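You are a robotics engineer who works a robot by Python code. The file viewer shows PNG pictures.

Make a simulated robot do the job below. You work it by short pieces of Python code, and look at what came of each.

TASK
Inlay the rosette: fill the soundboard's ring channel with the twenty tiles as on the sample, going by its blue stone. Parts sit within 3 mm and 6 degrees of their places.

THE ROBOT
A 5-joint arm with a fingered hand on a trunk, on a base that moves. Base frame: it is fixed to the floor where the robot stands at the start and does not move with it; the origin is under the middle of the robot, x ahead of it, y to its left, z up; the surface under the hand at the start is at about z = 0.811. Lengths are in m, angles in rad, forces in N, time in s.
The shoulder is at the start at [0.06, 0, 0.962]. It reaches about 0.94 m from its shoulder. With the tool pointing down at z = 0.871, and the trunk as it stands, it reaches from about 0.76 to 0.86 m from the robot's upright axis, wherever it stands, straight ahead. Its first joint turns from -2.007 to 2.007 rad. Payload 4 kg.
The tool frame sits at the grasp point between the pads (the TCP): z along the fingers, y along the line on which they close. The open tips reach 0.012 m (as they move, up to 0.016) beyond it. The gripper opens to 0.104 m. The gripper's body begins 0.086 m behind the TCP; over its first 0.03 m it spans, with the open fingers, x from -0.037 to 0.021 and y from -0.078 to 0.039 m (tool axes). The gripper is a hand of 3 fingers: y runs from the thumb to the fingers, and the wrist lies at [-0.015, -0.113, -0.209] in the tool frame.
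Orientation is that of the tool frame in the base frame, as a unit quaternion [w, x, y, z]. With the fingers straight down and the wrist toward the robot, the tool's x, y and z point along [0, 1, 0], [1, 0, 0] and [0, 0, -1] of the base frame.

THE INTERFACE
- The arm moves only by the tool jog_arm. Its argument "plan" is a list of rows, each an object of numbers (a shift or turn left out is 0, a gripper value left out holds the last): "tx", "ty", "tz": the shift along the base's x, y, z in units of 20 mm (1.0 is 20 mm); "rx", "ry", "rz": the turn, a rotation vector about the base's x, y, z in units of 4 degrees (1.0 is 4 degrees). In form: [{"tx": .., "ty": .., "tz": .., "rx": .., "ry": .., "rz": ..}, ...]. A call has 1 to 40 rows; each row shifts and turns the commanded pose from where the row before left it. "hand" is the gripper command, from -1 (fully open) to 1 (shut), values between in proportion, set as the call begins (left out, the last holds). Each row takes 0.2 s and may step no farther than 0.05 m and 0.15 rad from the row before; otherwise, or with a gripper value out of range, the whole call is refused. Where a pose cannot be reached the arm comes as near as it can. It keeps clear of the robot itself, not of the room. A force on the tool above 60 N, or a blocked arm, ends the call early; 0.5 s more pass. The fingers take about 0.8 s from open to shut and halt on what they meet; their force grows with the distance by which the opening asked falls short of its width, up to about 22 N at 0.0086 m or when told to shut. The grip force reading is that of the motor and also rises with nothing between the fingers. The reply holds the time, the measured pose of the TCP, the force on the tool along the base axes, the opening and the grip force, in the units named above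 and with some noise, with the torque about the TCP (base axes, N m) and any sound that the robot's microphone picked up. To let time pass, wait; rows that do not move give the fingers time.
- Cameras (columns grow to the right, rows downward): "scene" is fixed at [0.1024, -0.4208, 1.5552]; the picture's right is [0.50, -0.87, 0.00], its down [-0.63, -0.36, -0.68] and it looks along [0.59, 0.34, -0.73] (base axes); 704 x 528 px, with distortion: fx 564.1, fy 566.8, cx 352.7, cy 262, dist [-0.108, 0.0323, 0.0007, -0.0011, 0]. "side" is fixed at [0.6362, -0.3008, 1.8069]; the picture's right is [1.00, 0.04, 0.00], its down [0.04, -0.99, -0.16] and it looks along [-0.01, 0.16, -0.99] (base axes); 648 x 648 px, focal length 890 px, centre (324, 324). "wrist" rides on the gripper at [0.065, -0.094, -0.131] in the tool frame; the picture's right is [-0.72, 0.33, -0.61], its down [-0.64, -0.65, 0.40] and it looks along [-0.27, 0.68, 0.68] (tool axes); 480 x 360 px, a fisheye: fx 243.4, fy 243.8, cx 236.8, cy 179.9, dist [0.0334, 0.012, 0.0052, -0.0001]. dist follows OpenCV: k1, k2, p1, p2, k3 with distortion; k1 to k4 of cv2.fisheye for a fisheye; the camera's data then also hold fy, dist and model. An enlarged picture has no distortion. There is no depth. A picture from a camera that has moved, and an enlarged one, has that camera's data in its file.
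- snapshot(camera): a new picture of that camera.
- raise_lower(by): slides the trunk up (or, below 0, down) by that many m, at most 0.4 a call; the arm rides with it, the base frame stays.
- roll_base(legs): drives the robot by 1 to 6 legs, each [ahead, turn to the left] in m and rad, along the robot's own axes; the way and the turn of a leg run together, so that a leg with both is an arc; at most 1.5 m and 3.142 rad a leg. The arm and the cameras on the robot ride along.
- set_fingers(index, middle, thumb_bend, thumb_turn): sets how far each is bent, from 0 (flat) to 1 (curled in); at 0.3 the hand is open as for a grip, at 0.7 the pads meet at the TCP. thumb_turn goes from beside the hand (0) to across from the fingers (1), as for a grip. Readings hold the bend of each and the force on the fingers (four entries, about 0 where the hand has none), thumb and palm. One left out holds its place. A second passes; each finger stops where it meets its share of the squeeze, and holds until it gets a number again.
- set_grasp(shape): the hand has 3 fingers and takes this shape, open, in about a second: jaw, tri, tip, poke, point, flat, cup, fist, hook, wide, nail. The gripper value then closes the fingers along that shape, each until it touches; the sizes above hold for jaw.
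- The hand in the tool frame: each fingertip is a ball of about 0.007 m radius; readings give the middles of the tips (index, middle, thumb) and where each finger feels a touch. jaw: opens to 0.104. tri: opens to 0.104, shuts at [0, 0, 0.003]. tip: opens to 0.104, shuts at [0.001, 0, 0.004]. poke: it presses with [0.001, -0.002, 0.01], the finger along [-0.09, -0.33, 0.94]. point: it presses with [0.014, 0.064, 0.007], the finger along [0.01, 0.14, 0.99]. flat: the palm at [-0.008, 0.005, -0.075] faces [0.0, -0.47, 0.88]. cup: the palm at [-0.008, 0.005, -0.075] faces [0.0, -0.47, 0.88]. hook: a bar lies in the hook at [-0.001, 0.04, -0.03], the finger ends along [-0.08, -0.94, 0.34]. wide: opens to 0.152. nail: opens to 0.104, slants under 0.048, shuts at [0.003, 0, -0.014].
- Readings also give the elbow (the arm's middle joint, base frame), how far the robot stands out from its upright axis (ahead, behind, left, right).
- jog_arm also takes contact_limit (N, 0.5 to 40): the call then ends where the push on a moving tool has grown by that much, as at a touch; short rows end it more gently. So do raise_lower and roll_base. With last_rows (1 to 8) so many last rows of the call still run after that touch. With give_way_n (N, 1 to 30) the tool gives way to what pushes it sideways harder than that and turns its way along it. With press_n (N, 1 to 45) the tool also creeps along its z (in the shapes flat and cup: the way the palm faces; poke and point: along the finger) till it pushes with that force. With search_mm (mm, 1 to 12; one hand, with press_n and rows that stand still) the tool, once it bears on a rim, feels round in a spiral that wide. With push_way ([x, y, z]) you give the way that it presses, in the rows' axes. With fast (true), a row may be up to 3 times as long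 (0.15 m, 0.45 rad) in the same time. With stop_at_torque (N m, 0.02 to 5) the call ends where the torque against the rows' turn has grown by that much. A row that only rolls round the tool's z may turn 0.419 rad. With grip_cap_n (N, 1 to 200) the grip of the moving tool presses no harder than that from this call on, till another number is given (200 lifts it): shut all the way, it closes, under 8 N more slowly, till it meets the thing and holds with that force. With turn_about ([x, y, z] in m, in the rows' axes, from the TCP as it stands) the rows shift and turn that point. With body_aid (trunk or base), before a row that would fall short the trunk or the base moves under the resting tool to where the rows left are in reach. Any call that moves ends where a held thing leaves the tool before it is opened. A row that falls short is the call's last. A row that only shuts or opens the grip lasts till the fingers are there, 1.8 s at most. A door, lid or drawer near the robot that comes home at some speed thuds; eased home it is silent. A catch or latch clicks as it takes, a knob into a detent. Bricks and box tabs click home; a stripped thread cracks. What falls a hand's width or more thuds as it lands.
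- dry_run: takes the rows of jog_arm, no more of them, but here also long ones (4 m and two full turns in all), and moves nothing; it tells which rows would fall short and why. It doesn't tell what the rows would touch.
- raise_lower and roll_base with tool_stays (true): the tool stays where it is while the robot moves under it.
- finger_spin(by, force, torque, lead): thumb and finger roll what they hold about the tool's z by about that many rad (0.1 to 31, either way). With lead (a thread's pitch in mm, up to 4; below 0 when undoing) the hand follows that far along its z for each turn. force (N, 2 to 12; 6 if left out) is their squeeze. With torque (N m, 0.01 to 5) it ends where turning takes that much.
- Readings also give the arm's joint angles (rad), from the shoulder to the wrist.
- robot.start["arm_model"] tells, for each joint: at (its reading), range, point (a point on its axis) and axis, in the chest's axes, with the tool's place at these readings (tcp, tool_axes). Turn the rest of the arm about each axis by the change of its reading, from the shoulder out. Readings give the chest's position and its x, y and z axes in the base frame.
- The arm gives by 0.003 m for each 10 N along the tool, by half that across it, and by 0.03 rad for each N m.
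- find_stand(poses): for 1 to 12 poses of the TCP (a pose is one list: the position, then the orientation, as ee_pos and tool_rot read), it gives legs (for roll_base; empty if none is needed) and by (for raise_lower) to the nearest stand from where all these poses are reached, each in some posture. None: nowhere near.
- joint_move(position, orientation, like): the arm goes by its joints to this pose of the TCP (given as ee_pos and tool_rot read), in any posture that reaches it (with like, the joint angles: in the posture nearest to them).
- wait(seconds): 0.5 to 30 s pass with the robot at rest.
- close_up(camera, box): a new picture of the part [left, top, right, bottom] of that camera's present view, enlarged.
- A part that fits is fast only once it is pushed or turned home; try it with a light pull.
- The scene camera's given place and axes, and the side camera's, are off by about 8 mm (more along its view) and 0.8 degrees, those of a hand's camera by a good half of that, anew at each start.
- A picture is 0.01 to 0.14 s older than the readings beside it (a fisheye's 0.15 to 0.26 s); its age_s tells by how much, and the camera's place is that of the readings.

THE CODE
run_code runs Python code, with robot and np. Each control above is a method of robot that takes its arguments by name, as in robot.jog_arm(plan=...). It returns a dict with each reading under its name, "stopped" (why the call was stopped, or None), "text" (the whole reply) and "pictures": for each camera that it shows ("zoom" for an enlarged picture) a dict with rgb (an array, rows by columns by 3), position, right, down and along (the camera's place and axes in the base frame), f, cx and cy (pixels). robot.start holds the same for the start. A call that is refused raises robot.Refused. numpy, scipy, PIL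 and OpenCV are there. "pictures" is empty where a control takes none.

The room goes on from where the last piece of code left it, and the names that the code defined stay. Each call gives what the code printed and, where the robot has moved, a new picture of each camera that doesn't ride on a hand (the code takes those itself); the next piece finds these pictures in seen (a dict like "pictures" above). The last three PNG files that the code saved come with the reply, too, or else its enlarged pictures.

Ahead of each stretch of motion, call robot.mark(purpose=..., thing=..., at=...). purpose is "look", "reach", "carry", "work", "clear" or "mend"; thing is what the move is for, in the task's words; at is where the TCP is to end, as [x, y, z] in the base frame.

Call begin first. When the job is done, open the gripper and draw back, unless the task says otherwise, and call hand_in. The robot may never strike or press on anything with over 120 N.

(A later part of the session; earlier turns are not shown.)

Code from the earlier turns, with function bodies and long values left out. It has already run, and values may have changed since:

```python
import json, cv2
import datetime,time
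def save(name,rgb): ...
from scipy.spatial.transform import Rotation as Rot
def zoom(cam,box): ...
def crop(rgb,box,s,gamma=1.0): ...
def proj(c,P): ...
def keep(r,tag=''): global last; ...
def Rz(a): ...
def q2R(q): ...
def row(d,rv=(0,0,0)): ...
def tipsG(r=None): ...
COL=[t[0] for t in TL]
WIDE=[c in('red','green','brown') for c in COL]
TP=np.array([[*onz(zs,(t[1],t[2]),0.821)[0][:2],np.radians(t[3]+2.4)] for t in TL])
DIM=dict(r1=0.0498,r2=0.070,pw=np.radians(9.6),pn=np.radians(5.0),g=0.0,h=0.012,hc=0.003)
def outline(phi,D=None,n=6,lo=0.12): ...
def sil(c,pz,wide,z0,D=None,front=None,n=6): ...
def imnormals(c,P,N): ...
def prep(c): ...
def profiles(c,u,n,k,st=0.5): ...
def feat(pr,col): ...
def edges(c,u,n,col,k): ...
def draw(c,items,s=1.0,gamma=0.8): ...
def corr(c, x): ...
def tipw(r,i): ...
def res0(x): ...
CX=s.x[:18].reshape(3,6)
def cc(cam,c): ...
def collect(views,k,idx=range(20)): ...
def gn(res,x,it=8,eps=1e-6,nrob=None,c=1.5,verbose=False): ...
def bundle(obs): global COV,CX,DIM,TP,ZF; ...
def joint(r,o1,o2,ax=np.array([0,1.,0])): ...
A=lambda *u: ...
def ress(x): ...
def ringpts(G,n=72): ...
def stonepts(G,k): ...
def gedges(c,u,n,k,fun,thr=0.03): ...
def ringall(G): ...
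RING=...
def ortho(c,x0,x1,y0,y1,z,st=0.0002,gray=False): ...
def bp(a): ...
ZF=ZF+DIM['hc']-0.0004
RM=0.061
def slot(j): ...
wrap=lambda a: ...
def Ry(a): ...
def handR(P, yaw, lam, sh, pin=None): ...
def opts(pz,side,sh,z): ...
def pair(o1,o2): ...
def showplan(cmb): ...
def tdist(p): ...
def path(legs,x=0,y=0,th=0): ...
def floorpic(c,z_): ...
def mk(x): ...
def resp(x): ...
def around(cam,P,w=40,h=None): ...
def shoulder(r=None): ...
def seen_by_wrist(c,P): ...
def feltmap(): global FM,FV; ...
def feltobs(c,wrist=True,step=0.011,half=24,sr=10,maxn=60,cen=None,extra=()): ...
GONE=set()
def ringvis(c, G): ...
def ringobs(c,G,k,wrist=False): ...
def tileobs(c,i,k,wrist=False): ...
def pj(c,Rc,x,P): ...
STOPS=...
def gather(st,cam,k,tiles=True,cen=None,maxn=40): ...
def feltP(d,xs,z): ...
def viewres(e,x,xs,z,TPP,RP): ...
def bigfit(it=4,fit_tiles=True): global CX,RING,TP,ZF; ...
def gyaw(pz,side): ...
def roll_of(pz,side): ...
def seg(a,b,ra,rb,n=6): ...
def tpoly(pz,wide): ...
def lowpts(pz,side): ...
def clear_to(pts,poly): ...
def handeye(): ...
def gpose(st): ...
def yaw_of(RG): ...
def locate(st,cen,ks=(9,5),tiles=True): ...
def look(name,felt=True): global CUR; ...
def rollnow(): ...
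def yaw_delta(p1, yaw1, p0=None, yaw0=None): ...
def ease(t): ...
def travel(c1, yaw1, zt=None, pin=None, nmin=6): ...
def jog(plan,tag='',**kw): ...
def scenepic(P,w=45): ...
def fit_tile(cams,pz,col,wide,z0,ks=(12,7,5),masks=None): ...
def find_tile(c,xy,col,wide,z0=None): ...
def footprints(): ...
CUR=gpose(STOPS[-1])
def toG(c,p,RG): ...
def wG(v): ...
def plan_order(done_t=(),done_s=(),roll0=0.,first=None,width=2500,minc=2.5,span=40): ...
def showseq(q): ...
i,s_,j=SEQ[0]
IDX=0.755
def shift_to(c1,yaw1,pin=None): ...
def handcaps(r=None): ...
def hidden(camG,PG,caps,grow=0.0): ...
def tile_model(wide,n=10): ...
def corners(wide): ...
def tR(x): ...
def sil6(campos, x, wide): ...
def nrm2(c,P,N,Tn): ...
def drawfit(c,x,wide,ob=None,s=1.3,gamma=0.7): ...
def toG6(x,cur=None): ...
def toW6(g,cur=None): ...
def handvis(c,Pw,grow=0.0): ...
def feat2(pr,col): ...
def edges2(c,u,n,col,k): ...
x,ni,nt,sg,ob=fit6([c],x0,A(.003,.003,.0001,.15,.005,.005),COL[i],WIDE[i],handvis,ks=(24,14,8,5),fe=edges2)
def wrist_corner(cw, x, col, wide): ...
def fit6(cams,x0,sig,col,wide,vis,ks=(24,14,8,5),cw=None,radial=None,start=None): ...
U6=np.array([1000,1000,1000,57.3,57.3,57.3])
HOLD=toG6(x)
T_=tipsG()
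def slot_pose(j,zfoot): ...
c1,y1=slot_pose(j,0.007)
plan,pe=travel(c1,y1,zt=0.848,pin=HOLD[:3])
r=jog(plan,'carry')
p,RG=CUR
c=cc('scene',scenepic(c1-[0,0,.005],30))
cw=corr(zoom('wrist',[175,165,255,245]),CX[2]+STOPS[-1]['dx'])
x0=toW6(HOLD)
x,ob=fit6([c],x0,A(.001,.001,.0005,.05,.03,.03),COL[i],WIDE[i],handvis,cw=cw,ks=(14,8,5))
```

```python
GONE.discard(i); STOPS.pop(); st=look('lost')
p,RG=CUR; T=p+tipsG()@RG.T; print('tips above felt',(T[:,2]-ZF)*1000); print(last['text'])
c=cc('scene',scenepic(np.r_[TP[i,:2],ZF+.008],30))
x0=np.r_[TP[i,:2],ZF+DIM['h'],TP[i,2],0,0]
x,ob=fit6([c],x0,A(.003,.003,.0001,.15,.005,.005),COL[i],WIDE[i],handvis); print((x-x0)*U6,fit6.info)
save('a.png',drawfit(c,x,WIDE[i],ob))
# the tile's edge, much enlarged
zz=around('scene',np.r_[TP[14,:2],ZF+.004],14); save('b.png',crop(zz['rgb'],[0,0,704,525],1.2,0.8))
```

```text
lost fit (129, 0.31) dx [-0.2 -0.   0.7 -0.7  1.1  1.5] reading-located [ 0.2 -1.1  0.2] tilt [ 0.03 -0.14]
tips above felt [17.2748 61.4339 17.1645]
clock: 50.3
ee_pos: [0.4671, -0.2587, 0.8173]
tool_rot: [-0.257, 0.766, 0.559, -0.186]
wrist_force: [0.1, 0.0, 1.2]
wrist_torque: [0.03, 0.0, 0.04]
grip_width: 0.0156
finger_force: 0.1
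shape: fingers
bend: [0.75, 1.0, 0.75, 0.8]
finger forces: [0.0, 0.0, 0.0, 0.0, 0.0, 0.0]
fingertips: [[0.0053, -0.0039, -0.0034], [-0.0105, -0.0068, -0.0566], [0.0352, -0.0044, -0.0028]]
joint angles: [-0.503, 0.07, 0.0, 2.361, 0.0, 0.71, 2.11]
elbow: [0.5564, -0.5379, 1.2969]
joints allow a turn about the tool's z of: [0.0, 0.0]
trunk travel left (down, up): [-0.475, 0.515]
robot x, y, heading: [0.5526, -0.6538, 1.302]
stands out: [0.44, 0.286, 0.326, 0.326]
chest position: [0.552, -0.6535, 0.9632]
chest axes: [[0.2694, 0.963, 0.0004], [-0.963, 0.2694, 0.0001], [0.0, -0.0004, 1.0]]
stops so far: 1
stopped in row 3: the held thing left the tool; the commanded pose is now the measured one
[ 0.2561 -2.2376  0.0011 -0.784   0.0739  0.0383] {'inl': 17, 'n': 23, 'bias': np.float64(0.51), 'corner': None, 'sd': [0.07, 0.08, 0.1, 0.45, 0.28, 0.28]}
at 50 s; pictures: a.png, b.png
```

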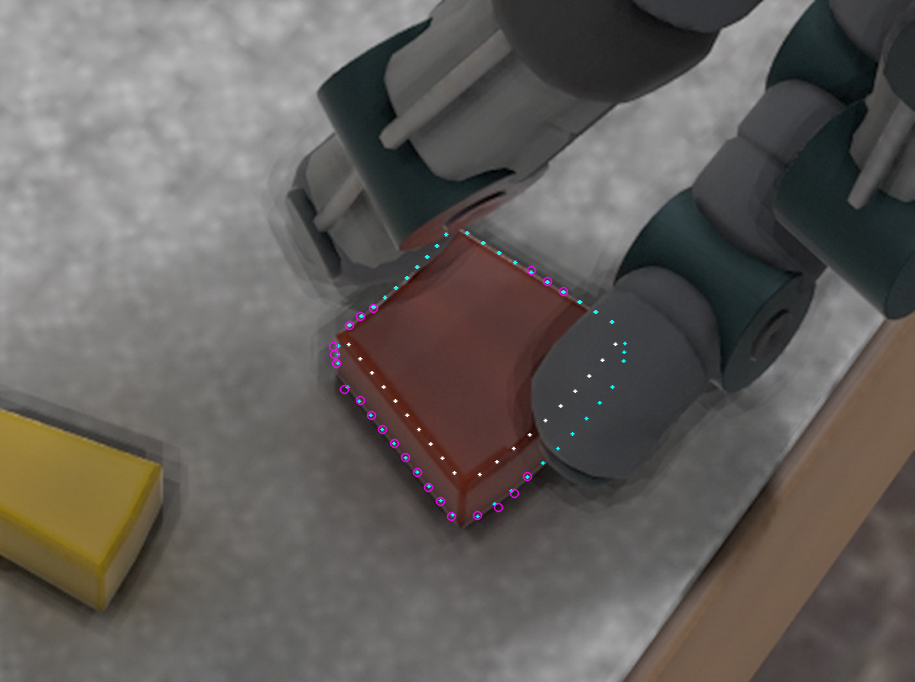

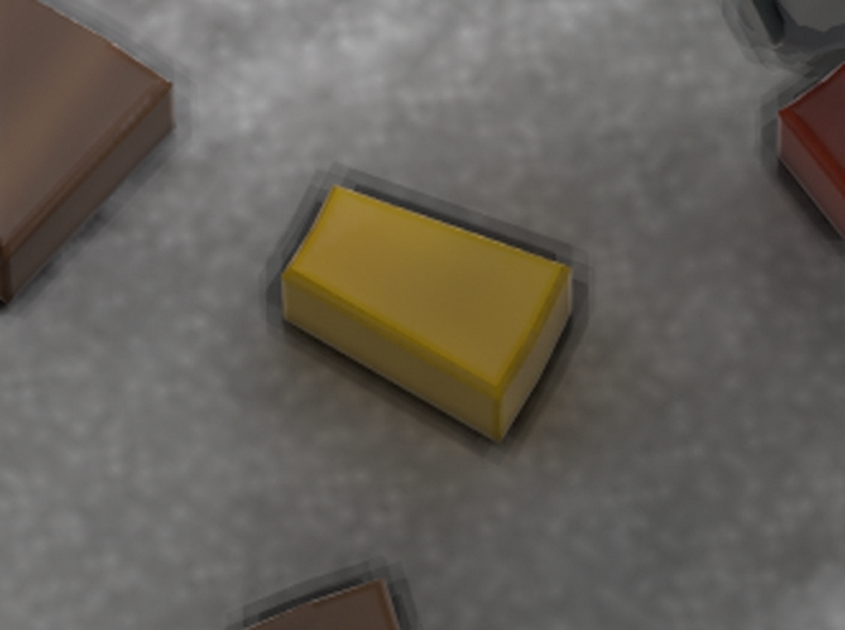

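```python
TP[i]=[x[0],x[1],x[3]]
PDIR=np.radians(96.0); EP=np.array([np.cos(PDIR),np.sin(PDIR),0]); MT=np.array([-0.0014,0.0046,0.0049]); PC=MT+0.01655*EP
def fing(r): print({k:r.get(k) for k in('finger_force','finger forces','mean force','grip_width')},'tips',(tipsG(r)[[0,2]]*1000).round(1).tolist(),'touch',[l for l in r['text'].split('\n') if l.startswith('touch')])
ZT=ZF+0.0064
c1=np.r_[TP[i,:2],ZT]-0.0012*(Rz(gyaw(TP[i],s_))@EP); d,dy=shift_to(c1,gyaw(TP[i],s_)); print(d*1000,np.degrees(dy))
robot.mark(purpose='mend',thing='red tile (grip anew, lower)',at=(CUR[0]+d).round(4).tolist())
r=keep(robot.set_fingers(index=IDX,thumb_bend=0.7,thumb_turn=0.648),'open'); fing(r)
plan=[row([d[0],d[1],-0.001],(0,0,dy))]+[row([0,0,(d[2]+0.002)/2])]*2+[row([0,0,-0.001])]*2
r=jog(plan,'down',contact_limit=2.0,grip_cap_n=4); fing(r); st=look('down')
p,RG=CUR; T=p+tipsG()@RG.T; print('tips above felt',(T[:,2]-ZF)*1000,'err',(p+RG@PC-c1)*1000,np.degrees(wrap(yaw_of(RG)-gyaw(TP[i],s_))))
c=cc('scene',scenepic(c1,30)); x0=np.r_[TP[i,:2],ZF+DIM['h'],TP[i,2],0,0]
x,ob=fit6([c],x0,A(.003,.003,.0001,.15,.005,.005),COL[i],WIDE[i],handvis); print((x-x0)*U6,fit6.info,toG6(x)*U6)
save('a.png',drawfit(c,x,WIDE[i],ob))
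```

```text
[ -1.0274  -1.8659 -10.7503] -3.06962098116645
{'finger_force': 0.0, 'finger forces': [0.0, 0.0, 0.0, 0.0, 0.1, 0.1], 'mean force': [0.08, -0.08, -0.21], 'grip_width': 0.0229} tips [[-1.1, 5.3, 5.1], [-5.3, 42.1, 7.4]] touch []
down t 52.7 F [0.3, -0.4, 0.6] ff [0.0, 0.0, 0.1, 0.1, 0.0, 0.0] roll 2.173 
{'finger_force': 0.1, 'finger forces': [0.0, 0.0, 0.1, 0.1, 0.0, 0.0], 'mean force': None, 'grip_width': 0.024} tips [[-1.1, 5.3, 5.1], [-6.5, 42.7, 9.9]] touch []
down fit (112, 0.32) dx [0.1 0.5 0.2 0.6 0.2 0.1] reading-located [-0.6  0.2 -0.6] tilt [-0.01 -0.02]
tips above felt [ 6.2896 50.5174 11.1768] err [ 0.182  -0.8748 -0.2666] 0.061991375301413104
[-0.066   0.1085  0.0026  0.9596  0.0431  0.0599] {'inl': 21, 'n': 27, 'bias': np.float64(0.98), 'corner': None, 'sd': [0.07, 0.07, 0.1, 0.38, 0.28, 0.28]} [ -3.8366  23.0839   7.4673 -83.1086   0.0376   0.0374]
at 53 s; pictures: scene, side, a.png
```

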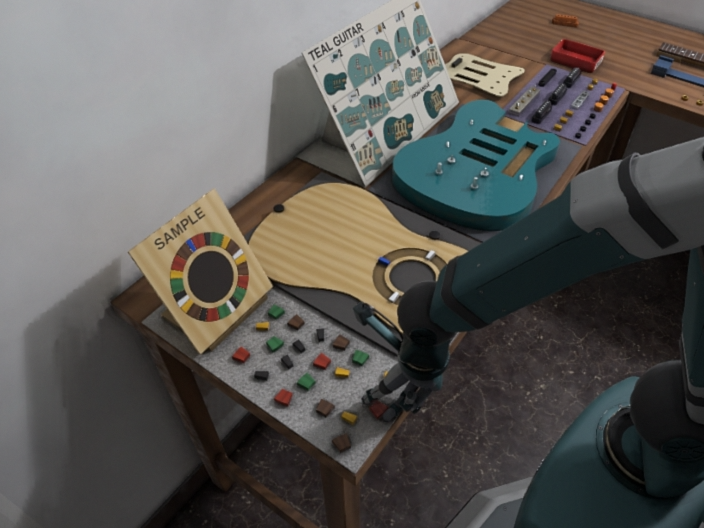

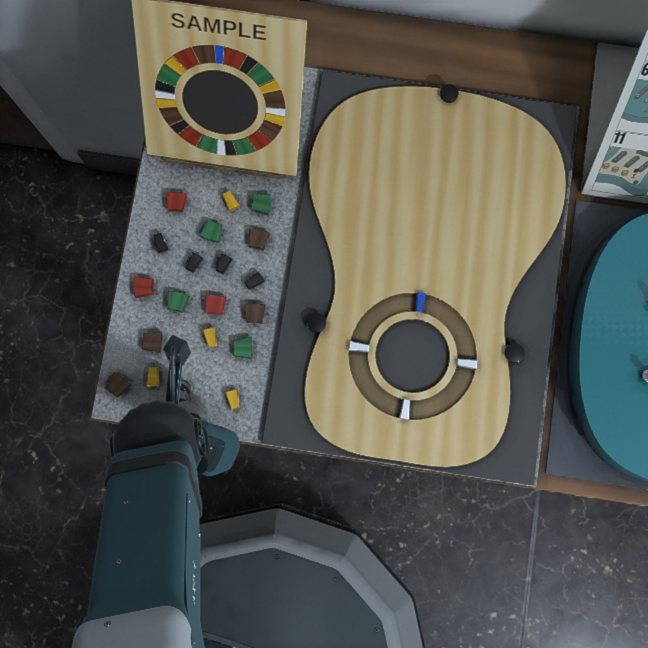

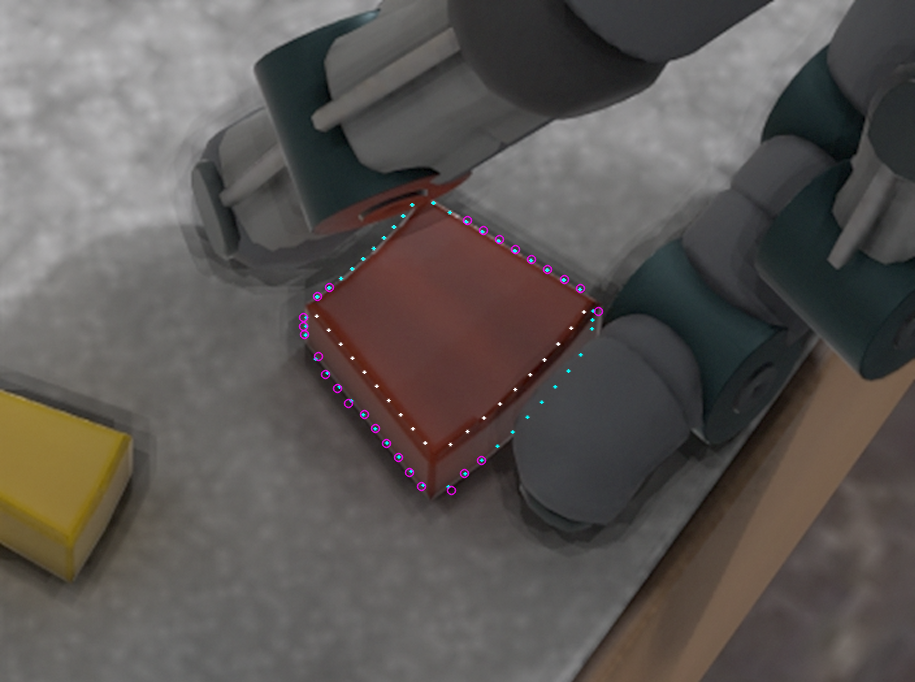

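```python
e=Rz(gyaw(TP[i],s_))@EP
plan=[row(0.0006*e+[0,0,-0.0007])]+[row([0,0,-0.0007])]*5
r=jog(plan,'touch',contact_limit=1.5); fing(r); st=look('touch')
p,RG=CUR; T=p+tipsG()@RG.T; print('tips above felt',(T[:,2]-ZF)*1000,'err',(p+RG@PC-c1)*1000,np.degrees(wrap(yaw_of(RG)-gyaw(TP[i],s_))), r['bend'])
c=cc('scene',scenepic(c1,30)); save('a.png',draw(c,[(T,(0,255,255))],1.3,0.7))
```

```text
touch t 53.7 F [0.0, -0.3, 1.1] ff [1.2, 0.1, 0.0, 0.1, 0.1, 0.0] roll 2.171 ['touch: [[0.006, 0.0131, -0.0075], -, -]', "stopped in row 3: the force on the tool changed by as much as was asked; the commanded pose now lies on the row's line, as far along as the tool got"]
{'finger_force': 0.1, 'finger forces': [1.2, 0.1, 0.0, 0.1, 0.1, 0.0], 'mean force': None, 'grip_width': 0.0238} tips [[-1.1, 5.4, 6.1], [-6.5, 42.7, 9.9]] touch ['touch: [[0.006, 0.0131, -0.0075], -, -]']
touch fit (124, 0.37) dx [-0.2  0.4  0.4  1.3  0.5 -0.7] reading-located [ 0.4 -0.5  0.2] tilt [ 0.01 -0.07]
tips above felt [ 6.3844 49.5231 10.2387] err [ 0.8083 -0.3445 -1.2207] 0.06283419622071433 [0.75, 1.0, 0.72, 0.74]
at 54 s; pictures: scene, side, a.png
```

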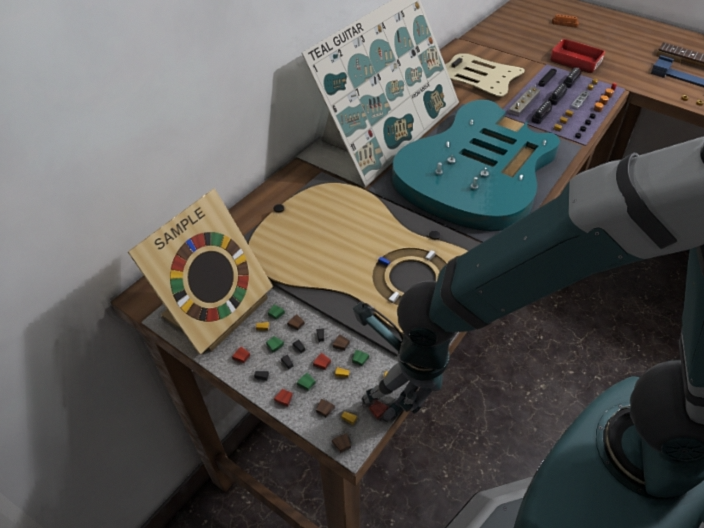

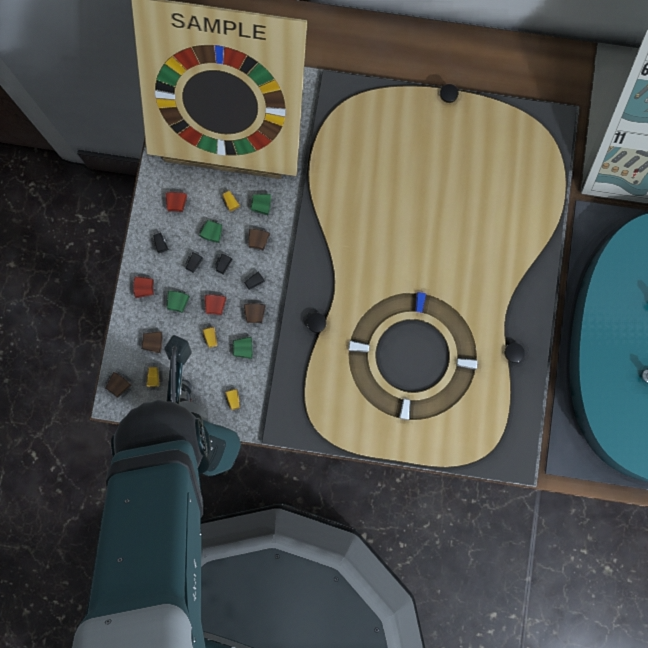

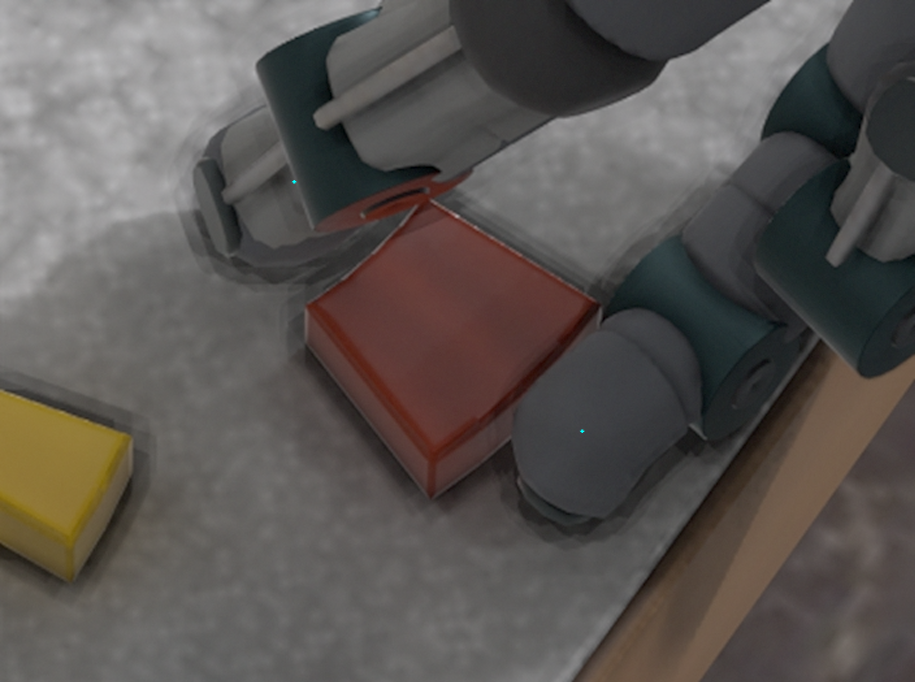

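```python
r=keep(robot.set_fingers(index=0.764,thumb_bend=0.714,thumb_turn=0.655),'trim'); fing(r); print(r['bend'])
time.sleep(1.0)
print(robot.dry_run(plan=[row([0,0,0])])['text'])
c=cc('scene',scenepic(c1,30)); T=p+tipsG()@RG.T; save('a.png',draw(c,[(T,(0,255,255))],1.3,0.7))
```

```text
{'finger_force': 0.0, 'finger forces': [0.0, 0.0, 0.0, 0.1, 0.1, 0.0], 'mean force': [-0.25, -0.23, 0.91], 'grip_width': 0.0238} tips [[-1.3, 5.1, 9.0], [-5.2, 42.5, 9.3]] touch []
[0.76, 1.0, 0.73, 0.74]
every row is in reach
fingertips at the last pose, as now bent (base frame): [[0.467, -0.254, 0.814], [0.49, -0.279, 0.855], [0.477, -0.217, 0.814]]
at 55 s; pictures: scene, side, a.png
```

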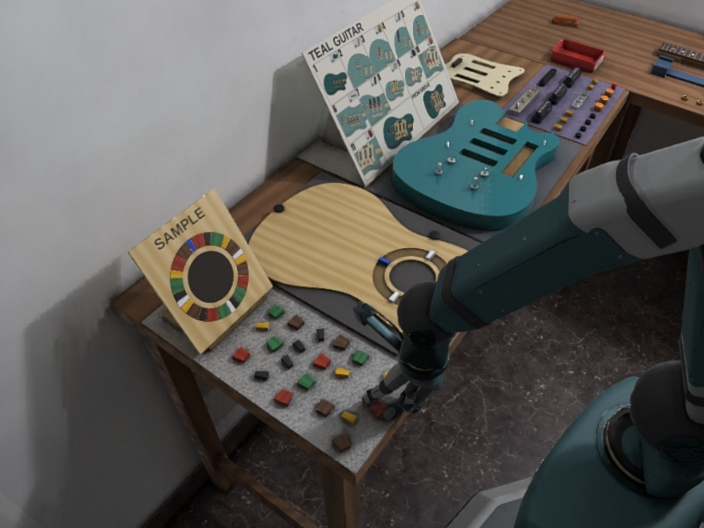

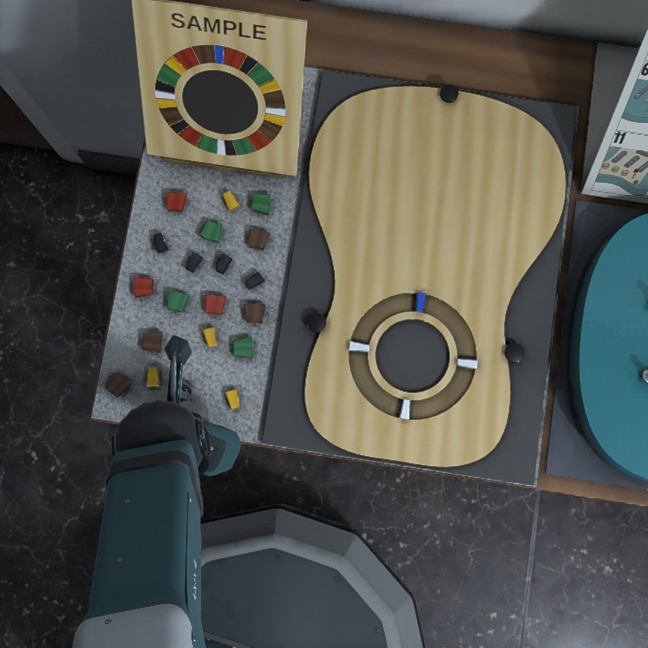

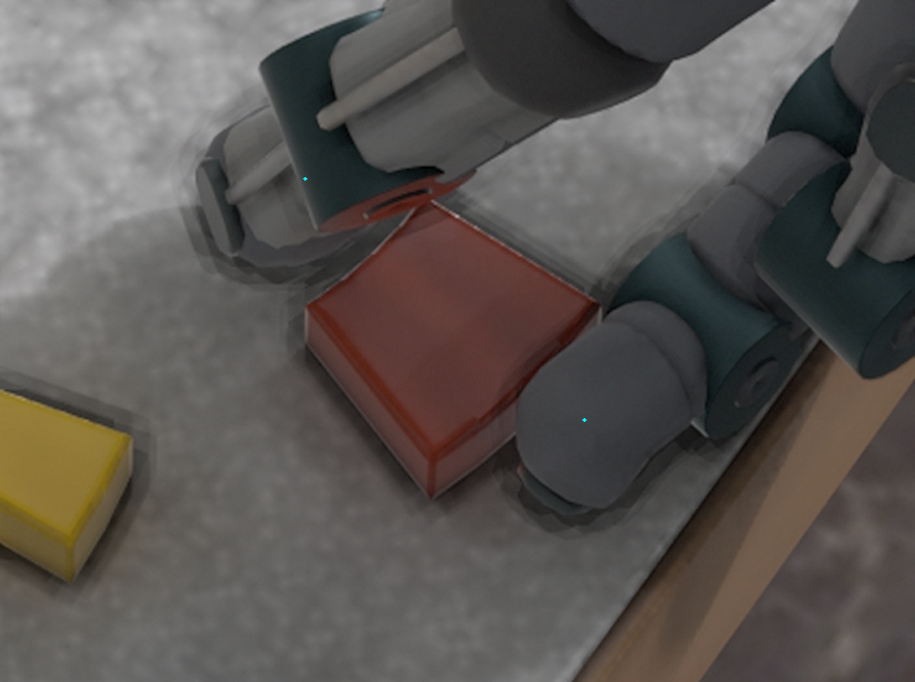

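```python
r=keep(robot.set_fingers(index=0.758,thumb_bend=0.76,thumb_turn=0.655),'trim'); fing(r); print(r['bend'])
time.sleep(1.0)
print(robot.dry_run(plan=[row([0,0,0])])['text']); print(np.array([tipw(r,k) for k in range(3)]))
c=cc('scene',scenepic(c1,30)); T=p+tipsG()@RG.T; save('a.png',draw(c,[(T,(0,255,255))],1.3,0.7))
```

```text
{'finger_force': 0.5, 'finger forces': [2.0, 0.0, 0.1, 0.1, 0.1, 0.0], 'mean force': [-0.41, 0.24, 0.79], 'grip_width': 0.0233} tips [[-1.1, 4.4, 4.6], [-2.0, 43.3, 6.4]] touch ['touch: [[0.0052, 0.0135, -0.0064], -, -]']
[0.75, 1.0, 0.78, 0.74]
every row is in reach
fingertips at the last pose, as now bent (base frame): [[0.467, -0.254, 0.81], [0.49, -0.279, 0.855], [0.481, -0.219, 0.811]]
[[ 0.4675 -0.2559  0.8104]
 [ 0.4901 -0.2805  0.855 ]
 [ 0.4805 -0.2192  0.8122]]
at 56 s; pictures: scene, side, a.png
```

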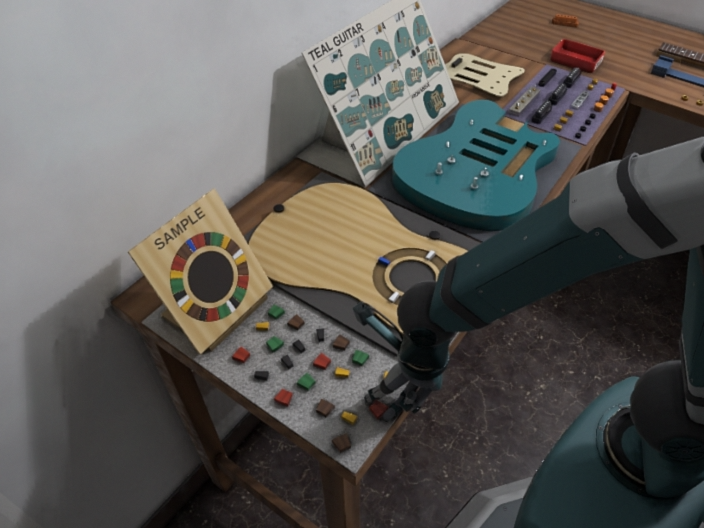

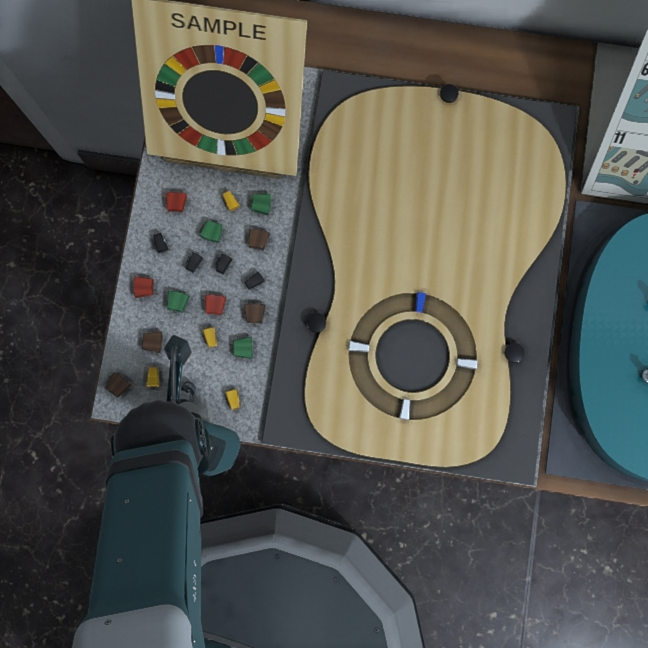

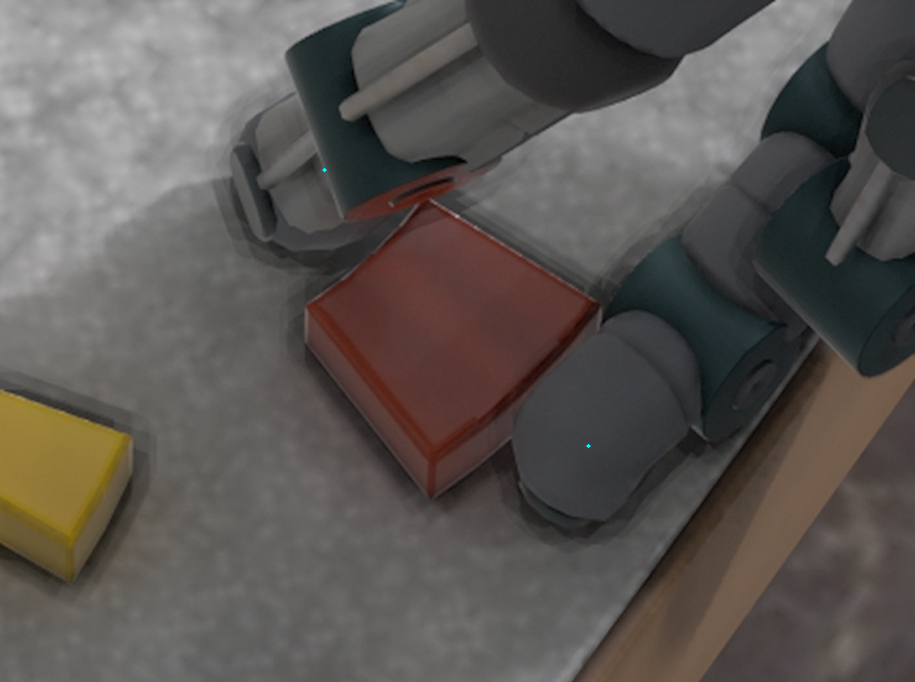

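```python
st=look('now'); STOPS.pop(-2)
PDIR=np.radians(91.0); EP=np.array([np.cos(PDIR),np.sin(PDIR),0]); PC=np.array([0.0,0.0220,0.0]); ZO=0.0006   # pinch point now at the height of the G origin; ZO = its height over the felt at a grazing touch
c1=np.r_[TP[i,:2],ZF+ZO]-0.0009*(Rz(gyaw(TP[i],s_))@EP); d,dy=shift_to(c1,gyaw(TP[i],s_)); print(d*1000,np.degrees(dy))
plan=[row([0,0,0.0012]),row([d[0]/2,d[1]/2,0],(0,0,dy/2)),row([d[0]/2,d[1]/2,0],(0,0,dy/2)),row([0,0,d[2]-0.0012])]
robot.mark(purpose='mend',thing='red tile (grip anew, lower)',at=(CUR[0]+d).round(4).tolist())
r=jog(plan,'centre'); st=look('centre'); p,RG=CUR; print('err',(p+RG@PC-c1)*1000,np.degrees(wrap(yaw_of(RG)-gyaw(TP[i],s_))))
r=keep(robot.set_fingers(thumb_turn=0.705),'close'); fing(r); st=look('grip'); STOPS.pop(-2)
c=cc('scene',scenepic(c1+[0,0,.006],30)); cw=corr(zoom('wrist',[175,165,255,245]),CX[2]+STOPS[-1]['dx']); x0=np.r_[TP[i,:2],ZF+DIM['h'],TP[i,2],0,0]
x,ob=fit6([c],x0,A(.003,.003,.0001,.15,.005,.005),COL[i],WIDE[i],handvis,cw=cw); HOLD=toG6(x); print((x-x0)*U6,fit6.info,'HOLD',HOLD*U6)
save('a.png',drawfit(c,x,WIDE[i],ob)); save('b.png',drawfit(cw,x,WIDE[i],None,1.5))
```

```text
now fit (120, 0.33) dx [ 0.1  0.4  0.4  1.2  0.5 -0.3] reading-located [ 0.4 -0.5  0.6] tilt [-0.   -0.08]
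[-2.1428  0.2821  0.2703] 4.9291581492992345
centre t 57.3 F [0.5, -1.6, 2.4] ff [2.7, 0.0, 0.0, 0.0, 0.0, 0.0] roll 2.084 ['touch: [[0.0063, 0.015, -0.0068], -, -]']
centre fit (132, 0.3) dx [-0.2 -0.6  0.5  0.4  0.9  1.1] reading-located [ 0.6  0.1 -0.9] tilt [-0.01  0.  ]
err [-0.314   0.6576  1.2315] -0.0341340637528278
{'finger_force': 1.4, 'finger forces': [2.4, 0.0, 0.0, 0.0, 0.0, 0.1], 'mean force': [0.3, -0.55, 2.84], 'grip_width': 0.0237} tips [[-0.4, 4.3, 4.7], [-1.1, 43.6, 7.0]] touch ['touch: [[0.0061, 0.0146, -0.0065], -, -]']
grip fit (130, 0.38) dx [ 0.  -1.1  0.3  0.4  0.9  1. ] reading-located [ 0.7  0.1 -0.9] tilt [-0.01 -0.01]
[ 0.0218  0.1093  0.0405 -0.5768  0.1016  0.001 ] {'inl': 22, 'n': 26, 'bias': np.float64(0.53), 'corner': [0.3, -5.6], 'sd': [0.06, 0.07, 0.1, 0.35, 0.28, 0.28]} HOLD [  0.2671  22.4097   7.2679 -89.5431   0.0921  -0.0136]
at 58 s; pictures: scene, side, a.png, b.png
```

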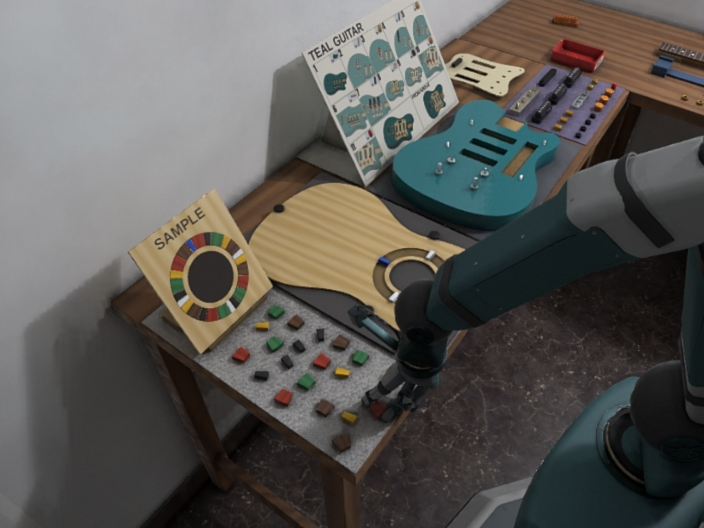

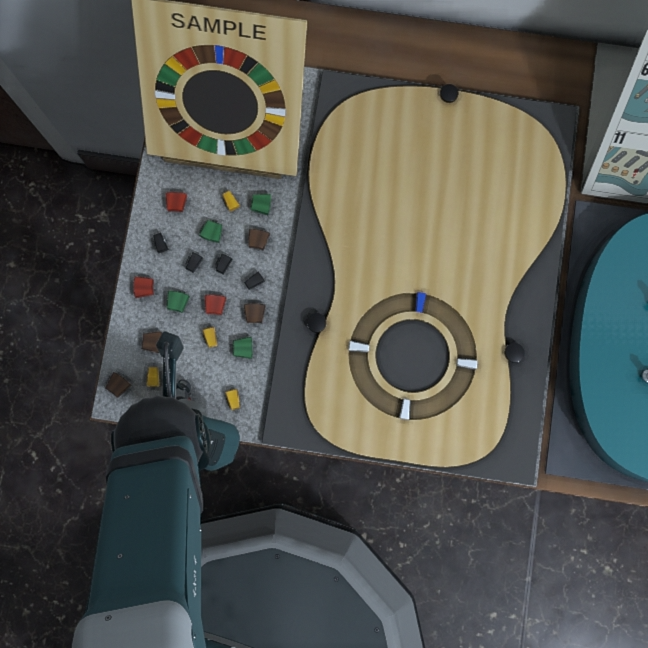

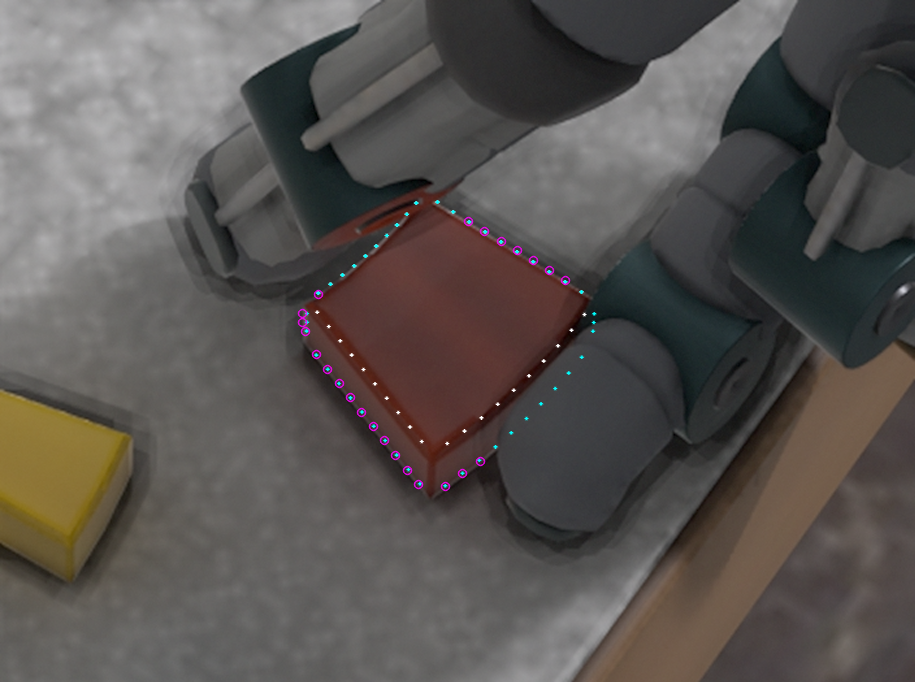

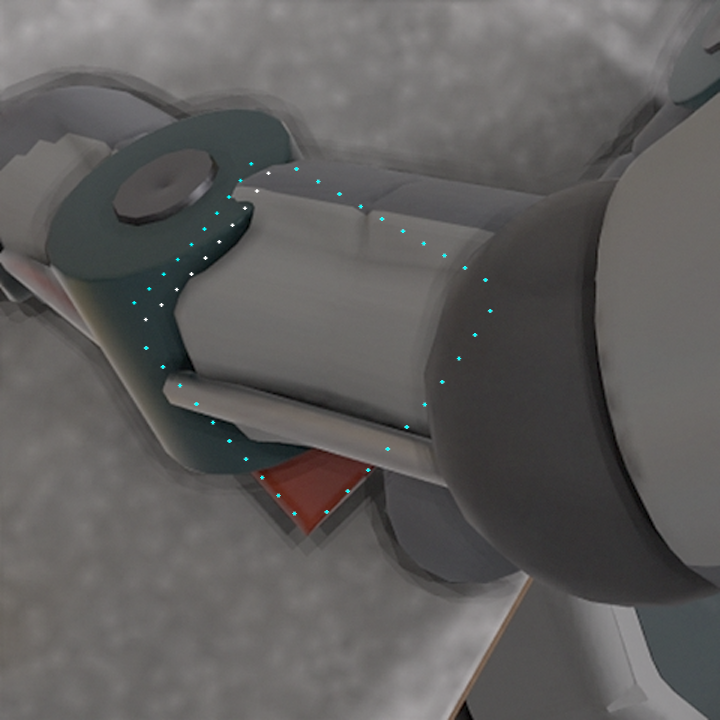

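```python
r=keep(robot.set_fingers(thumb_turn=0.655),'hold'); fing(r)
r=jog([row([0,0,0.003]),row([0,0,0.003])]+[row([0,0,0])]*4,'free'); fing(r); st=look('free'); STOPS.pop(-2); p,RG=CUR; print('err',(p+RG@PC-c1)*1000)
c=cc('scene',scenepic(c1+[0,0,.006],30)); cwf=corr(zoom('wrist',[165,155,265,255]),CX[2]+STOPS[-1]['dx']); T=p+tipsG()@RG.T
save('a.png',draw(c,[(T,(0,255,255))],1.3,0.7)); save('b.png',draw(cwf,[(T,(0,255,255))],1.5,0.7))
```

```text
{'finger_force': 1.5, 'finger forces': [2.2, 0.0, 0.0, 0.0, 0.0, 0.0], 'mean force': [0.76, 0.33, 2.64], 'grip_width': 0.0237} tips [[-0.4, 4.3, 4.7], [-1.1, 43.6, 7.0]] touch ['touch: [[0.006, 0.015, -0.0069], -, -]']
free t 60.4 F [0.8, -0.8, -0.3] ff [0.0, 0.0, 0.0, 0.0, 0.1, 0.0] roll 2.086 
{'finger_force': 0.1, 'finger forces': [0.0, 0.0, 0.0, 0.0, 0.1, 0.0], 'mean force': [0.11, 0.31, -0.18], 'grip_width': 0.0238} tips [[-0.0, 4.8, 2.6], [-1.1, 43.6, 7.0]] touch []
free fit (140, 0.33) dx [ 0.  -1.5  0.5  0.6  1.2  0.1] reading-located [0.2 0.4 0.2] tilt [-0.01  0.05]
err [-1.0063  0.0416  5.8726]
at 60 s; pictures: scene, side, a.png, b.png
```

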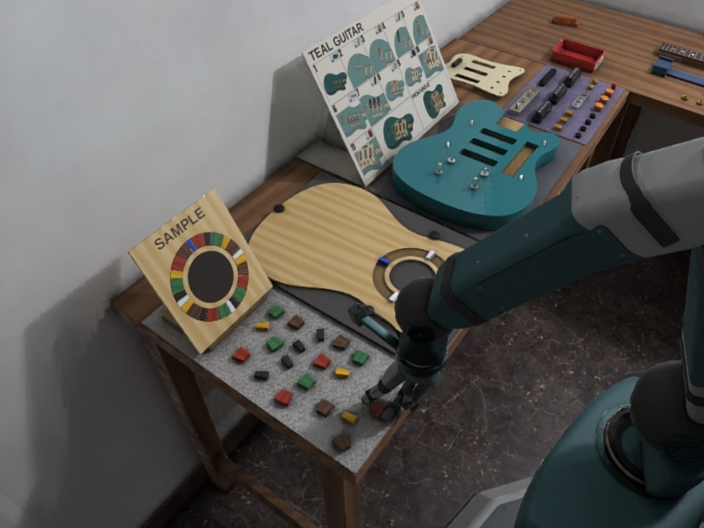

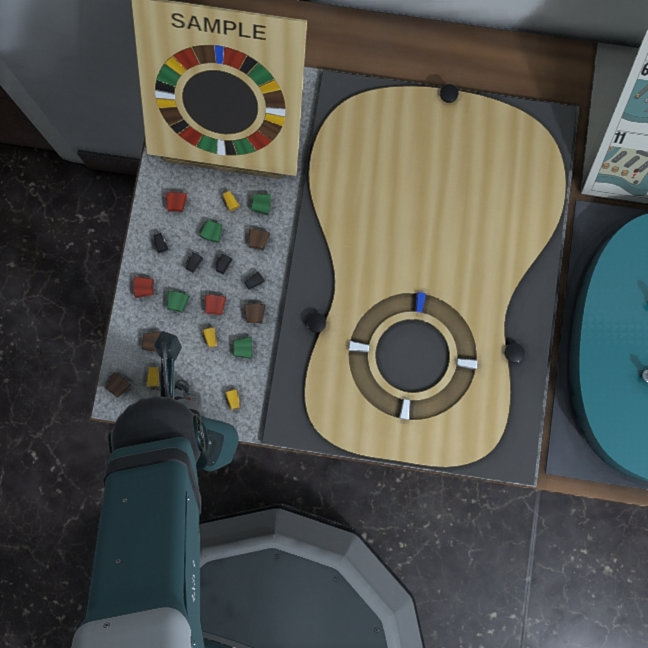

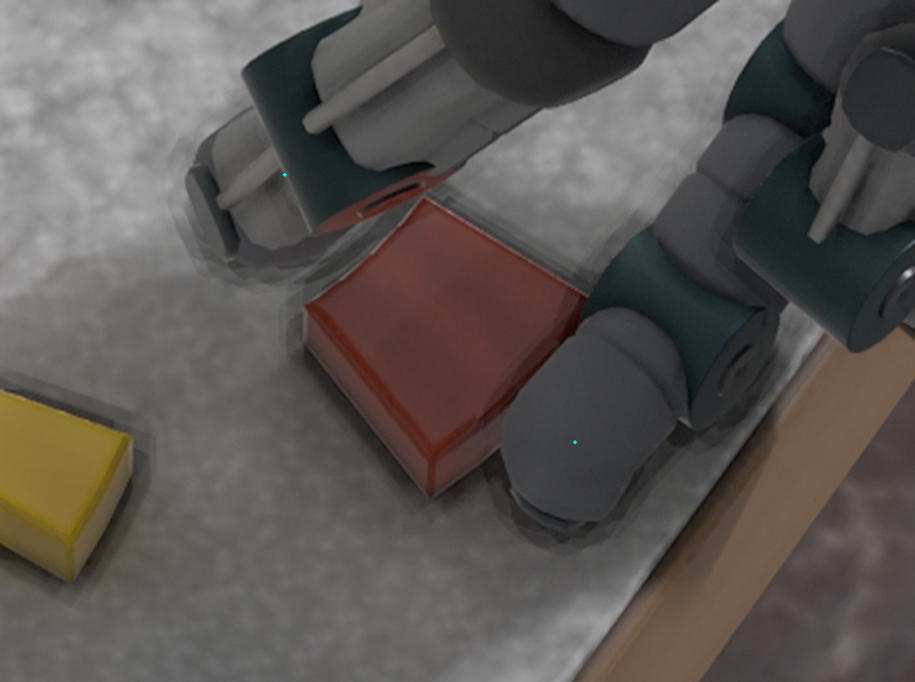

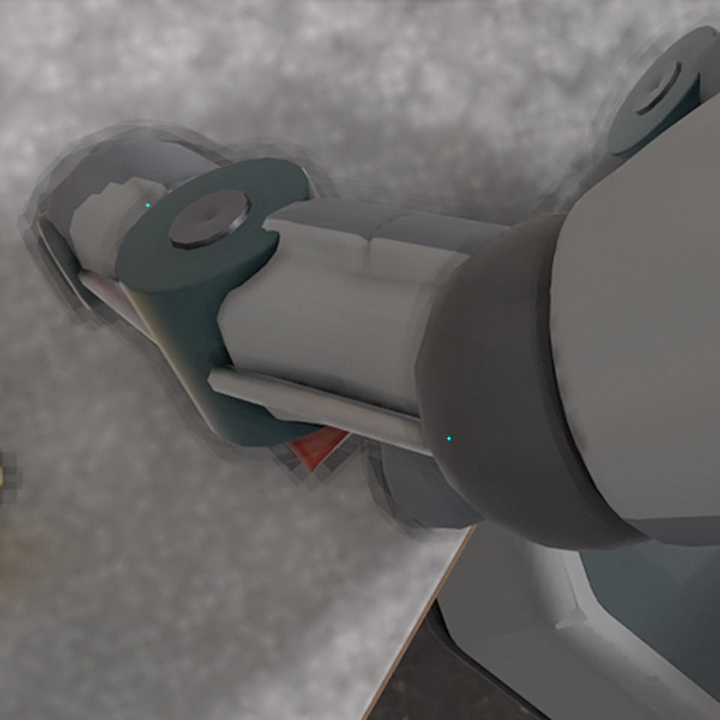

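```python
r=keep(robot.set_fingers(index=0.757),'index'); fing(r)
c1=np.r_[TP[i,:2],ZF+ZO]-0.0007*(Rz(gyaw(TP[i],s_))@EP); d,dy=shift_to(c1,gyaw(TP[i],s_)); print(d*1000,np.degrees(dy))
plan=[row([d[0],d[1],d[2]*0.4],(0,0,dy)),row([0,0,d[2]*0.4]),row([0,0,d[2]*0.2-0.0004])]
robot.mark(purpose='mend',thing='red tile (grip anew, lower)',at=(CUR[0]+d).round(4).tolist())
r=jog(plan,'down'); fing(r); st=look('down'); p,RG=CUR; print('err',(p+RG@PC-c1)*1000,np.degrees(wrap(yaw_of(RG)-gyaw(TP[i],s_))))
r=keep(robot.set_fingers(thumb_turn=0.705),'close'); fing(r); st=look('grip'); STOPS.pop(-2); p,RG=CUR; print('err',(p+RG@PC-c1)*1000)
c=cc('scene',scenepic(c1+[0,0,.006],30)); cw=corr(zoom('wrist',[175,165,255,245]),CX[2]+STOPS[-1]['dx']); x0=np.r_[TP[i,:2],ZF+DIM['h'],TP[i,2],0,0]
x,ob=fit6([c],x0,A(.003,.003,.0001,.15,.005,.005),COL[i],WIDE[i],handvis,cw=cw); HOLD=toG6(x); print((x-x0)*U6,fit6.info,'HOLD',HOLD*U6)
save('a.png',drawfit(c,x,WIDE[i],ob)); save('b.png',drawfit(cw,x,WIDE[i],None,1.5))
```

```text
{'finger_force': 0.1, 'finger forces': [0.1, 0.1, 0.1, 0.0, 0.0, 0.1], 'mean force': [-0.05, 0.03, -0.21], 'grip_width': 0.0237} tips [[-1.8, 5.0, 5.4], [-1.1, 43.6, 7.0]] touch []
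[ 1.0666  0.1492 -5.8726] 0.023343611040925066
down t 62.2 F [-0.3, 0.0, 0.7] ff [0.4, 0.1, 0.0, 0.1, 0.0, 0.0] roll 2.08 ['touch: [[0.0062, 0.0128, -0.0074], -, -]']
{'finger_force': 0.0, 'finger forces': [0.4, 0.1, 0.0, 0.1, 0.0, 0.0], 'mean force': None, 'grip_width': 0.0237} tips [[-1.8, 5.0, 5.4], [-1.1, 43.6, 7.0]] touch ['touch: [[0.0062, 0.0128, -0.0074], -, -]']
down fit (120, 0.39) dx [-0.6 -1.3  1.2  0.9  0.2 -0.6] reading-located [ 0.4  0.9 -0.6] tilt [-0.06  0.09]
err [ 0.8683 -0.2685  0.5514] -0.035072533665908734
{'finger_force': 0.5, 'finger forces': [1.0, 0.1, 0.1, 0.0, 0.0, 0.0], 'mean force': [0.38, 0.18, 0.43], 'grip_width': 0.0237} tips [[-1.2, 5.1, 5.9], [-1.1, 43.6, 7.0]] touch ['touch: [[0.0064, 0.0139, -0.0063], -, -]']
grip fit (118, 0.42) dx [-0.7 -1.6  1.2  0.5  0.2 -0.1] reading-located [ 0.6  0.7 -0.1] tilt [-0.04  0.04]
err [0.4726 0.1104 0.2226]
[ 0.0176  0.3452  0.0411  0.1309  0.0849 -0.0041] {'inl': 22, 'n': 25, 'bias': np.float64(0.54), 'corner': [0.1, -5.8], 'sd': [0.07, 0.08, 0.1, 0.34, 0.28, 0.28]} HOLD [ -0.5074  22.7966   7.9182 -88.8483   0.0328   0.0227]
at 63 s; pictures: scene, side, a.png, b.png
```

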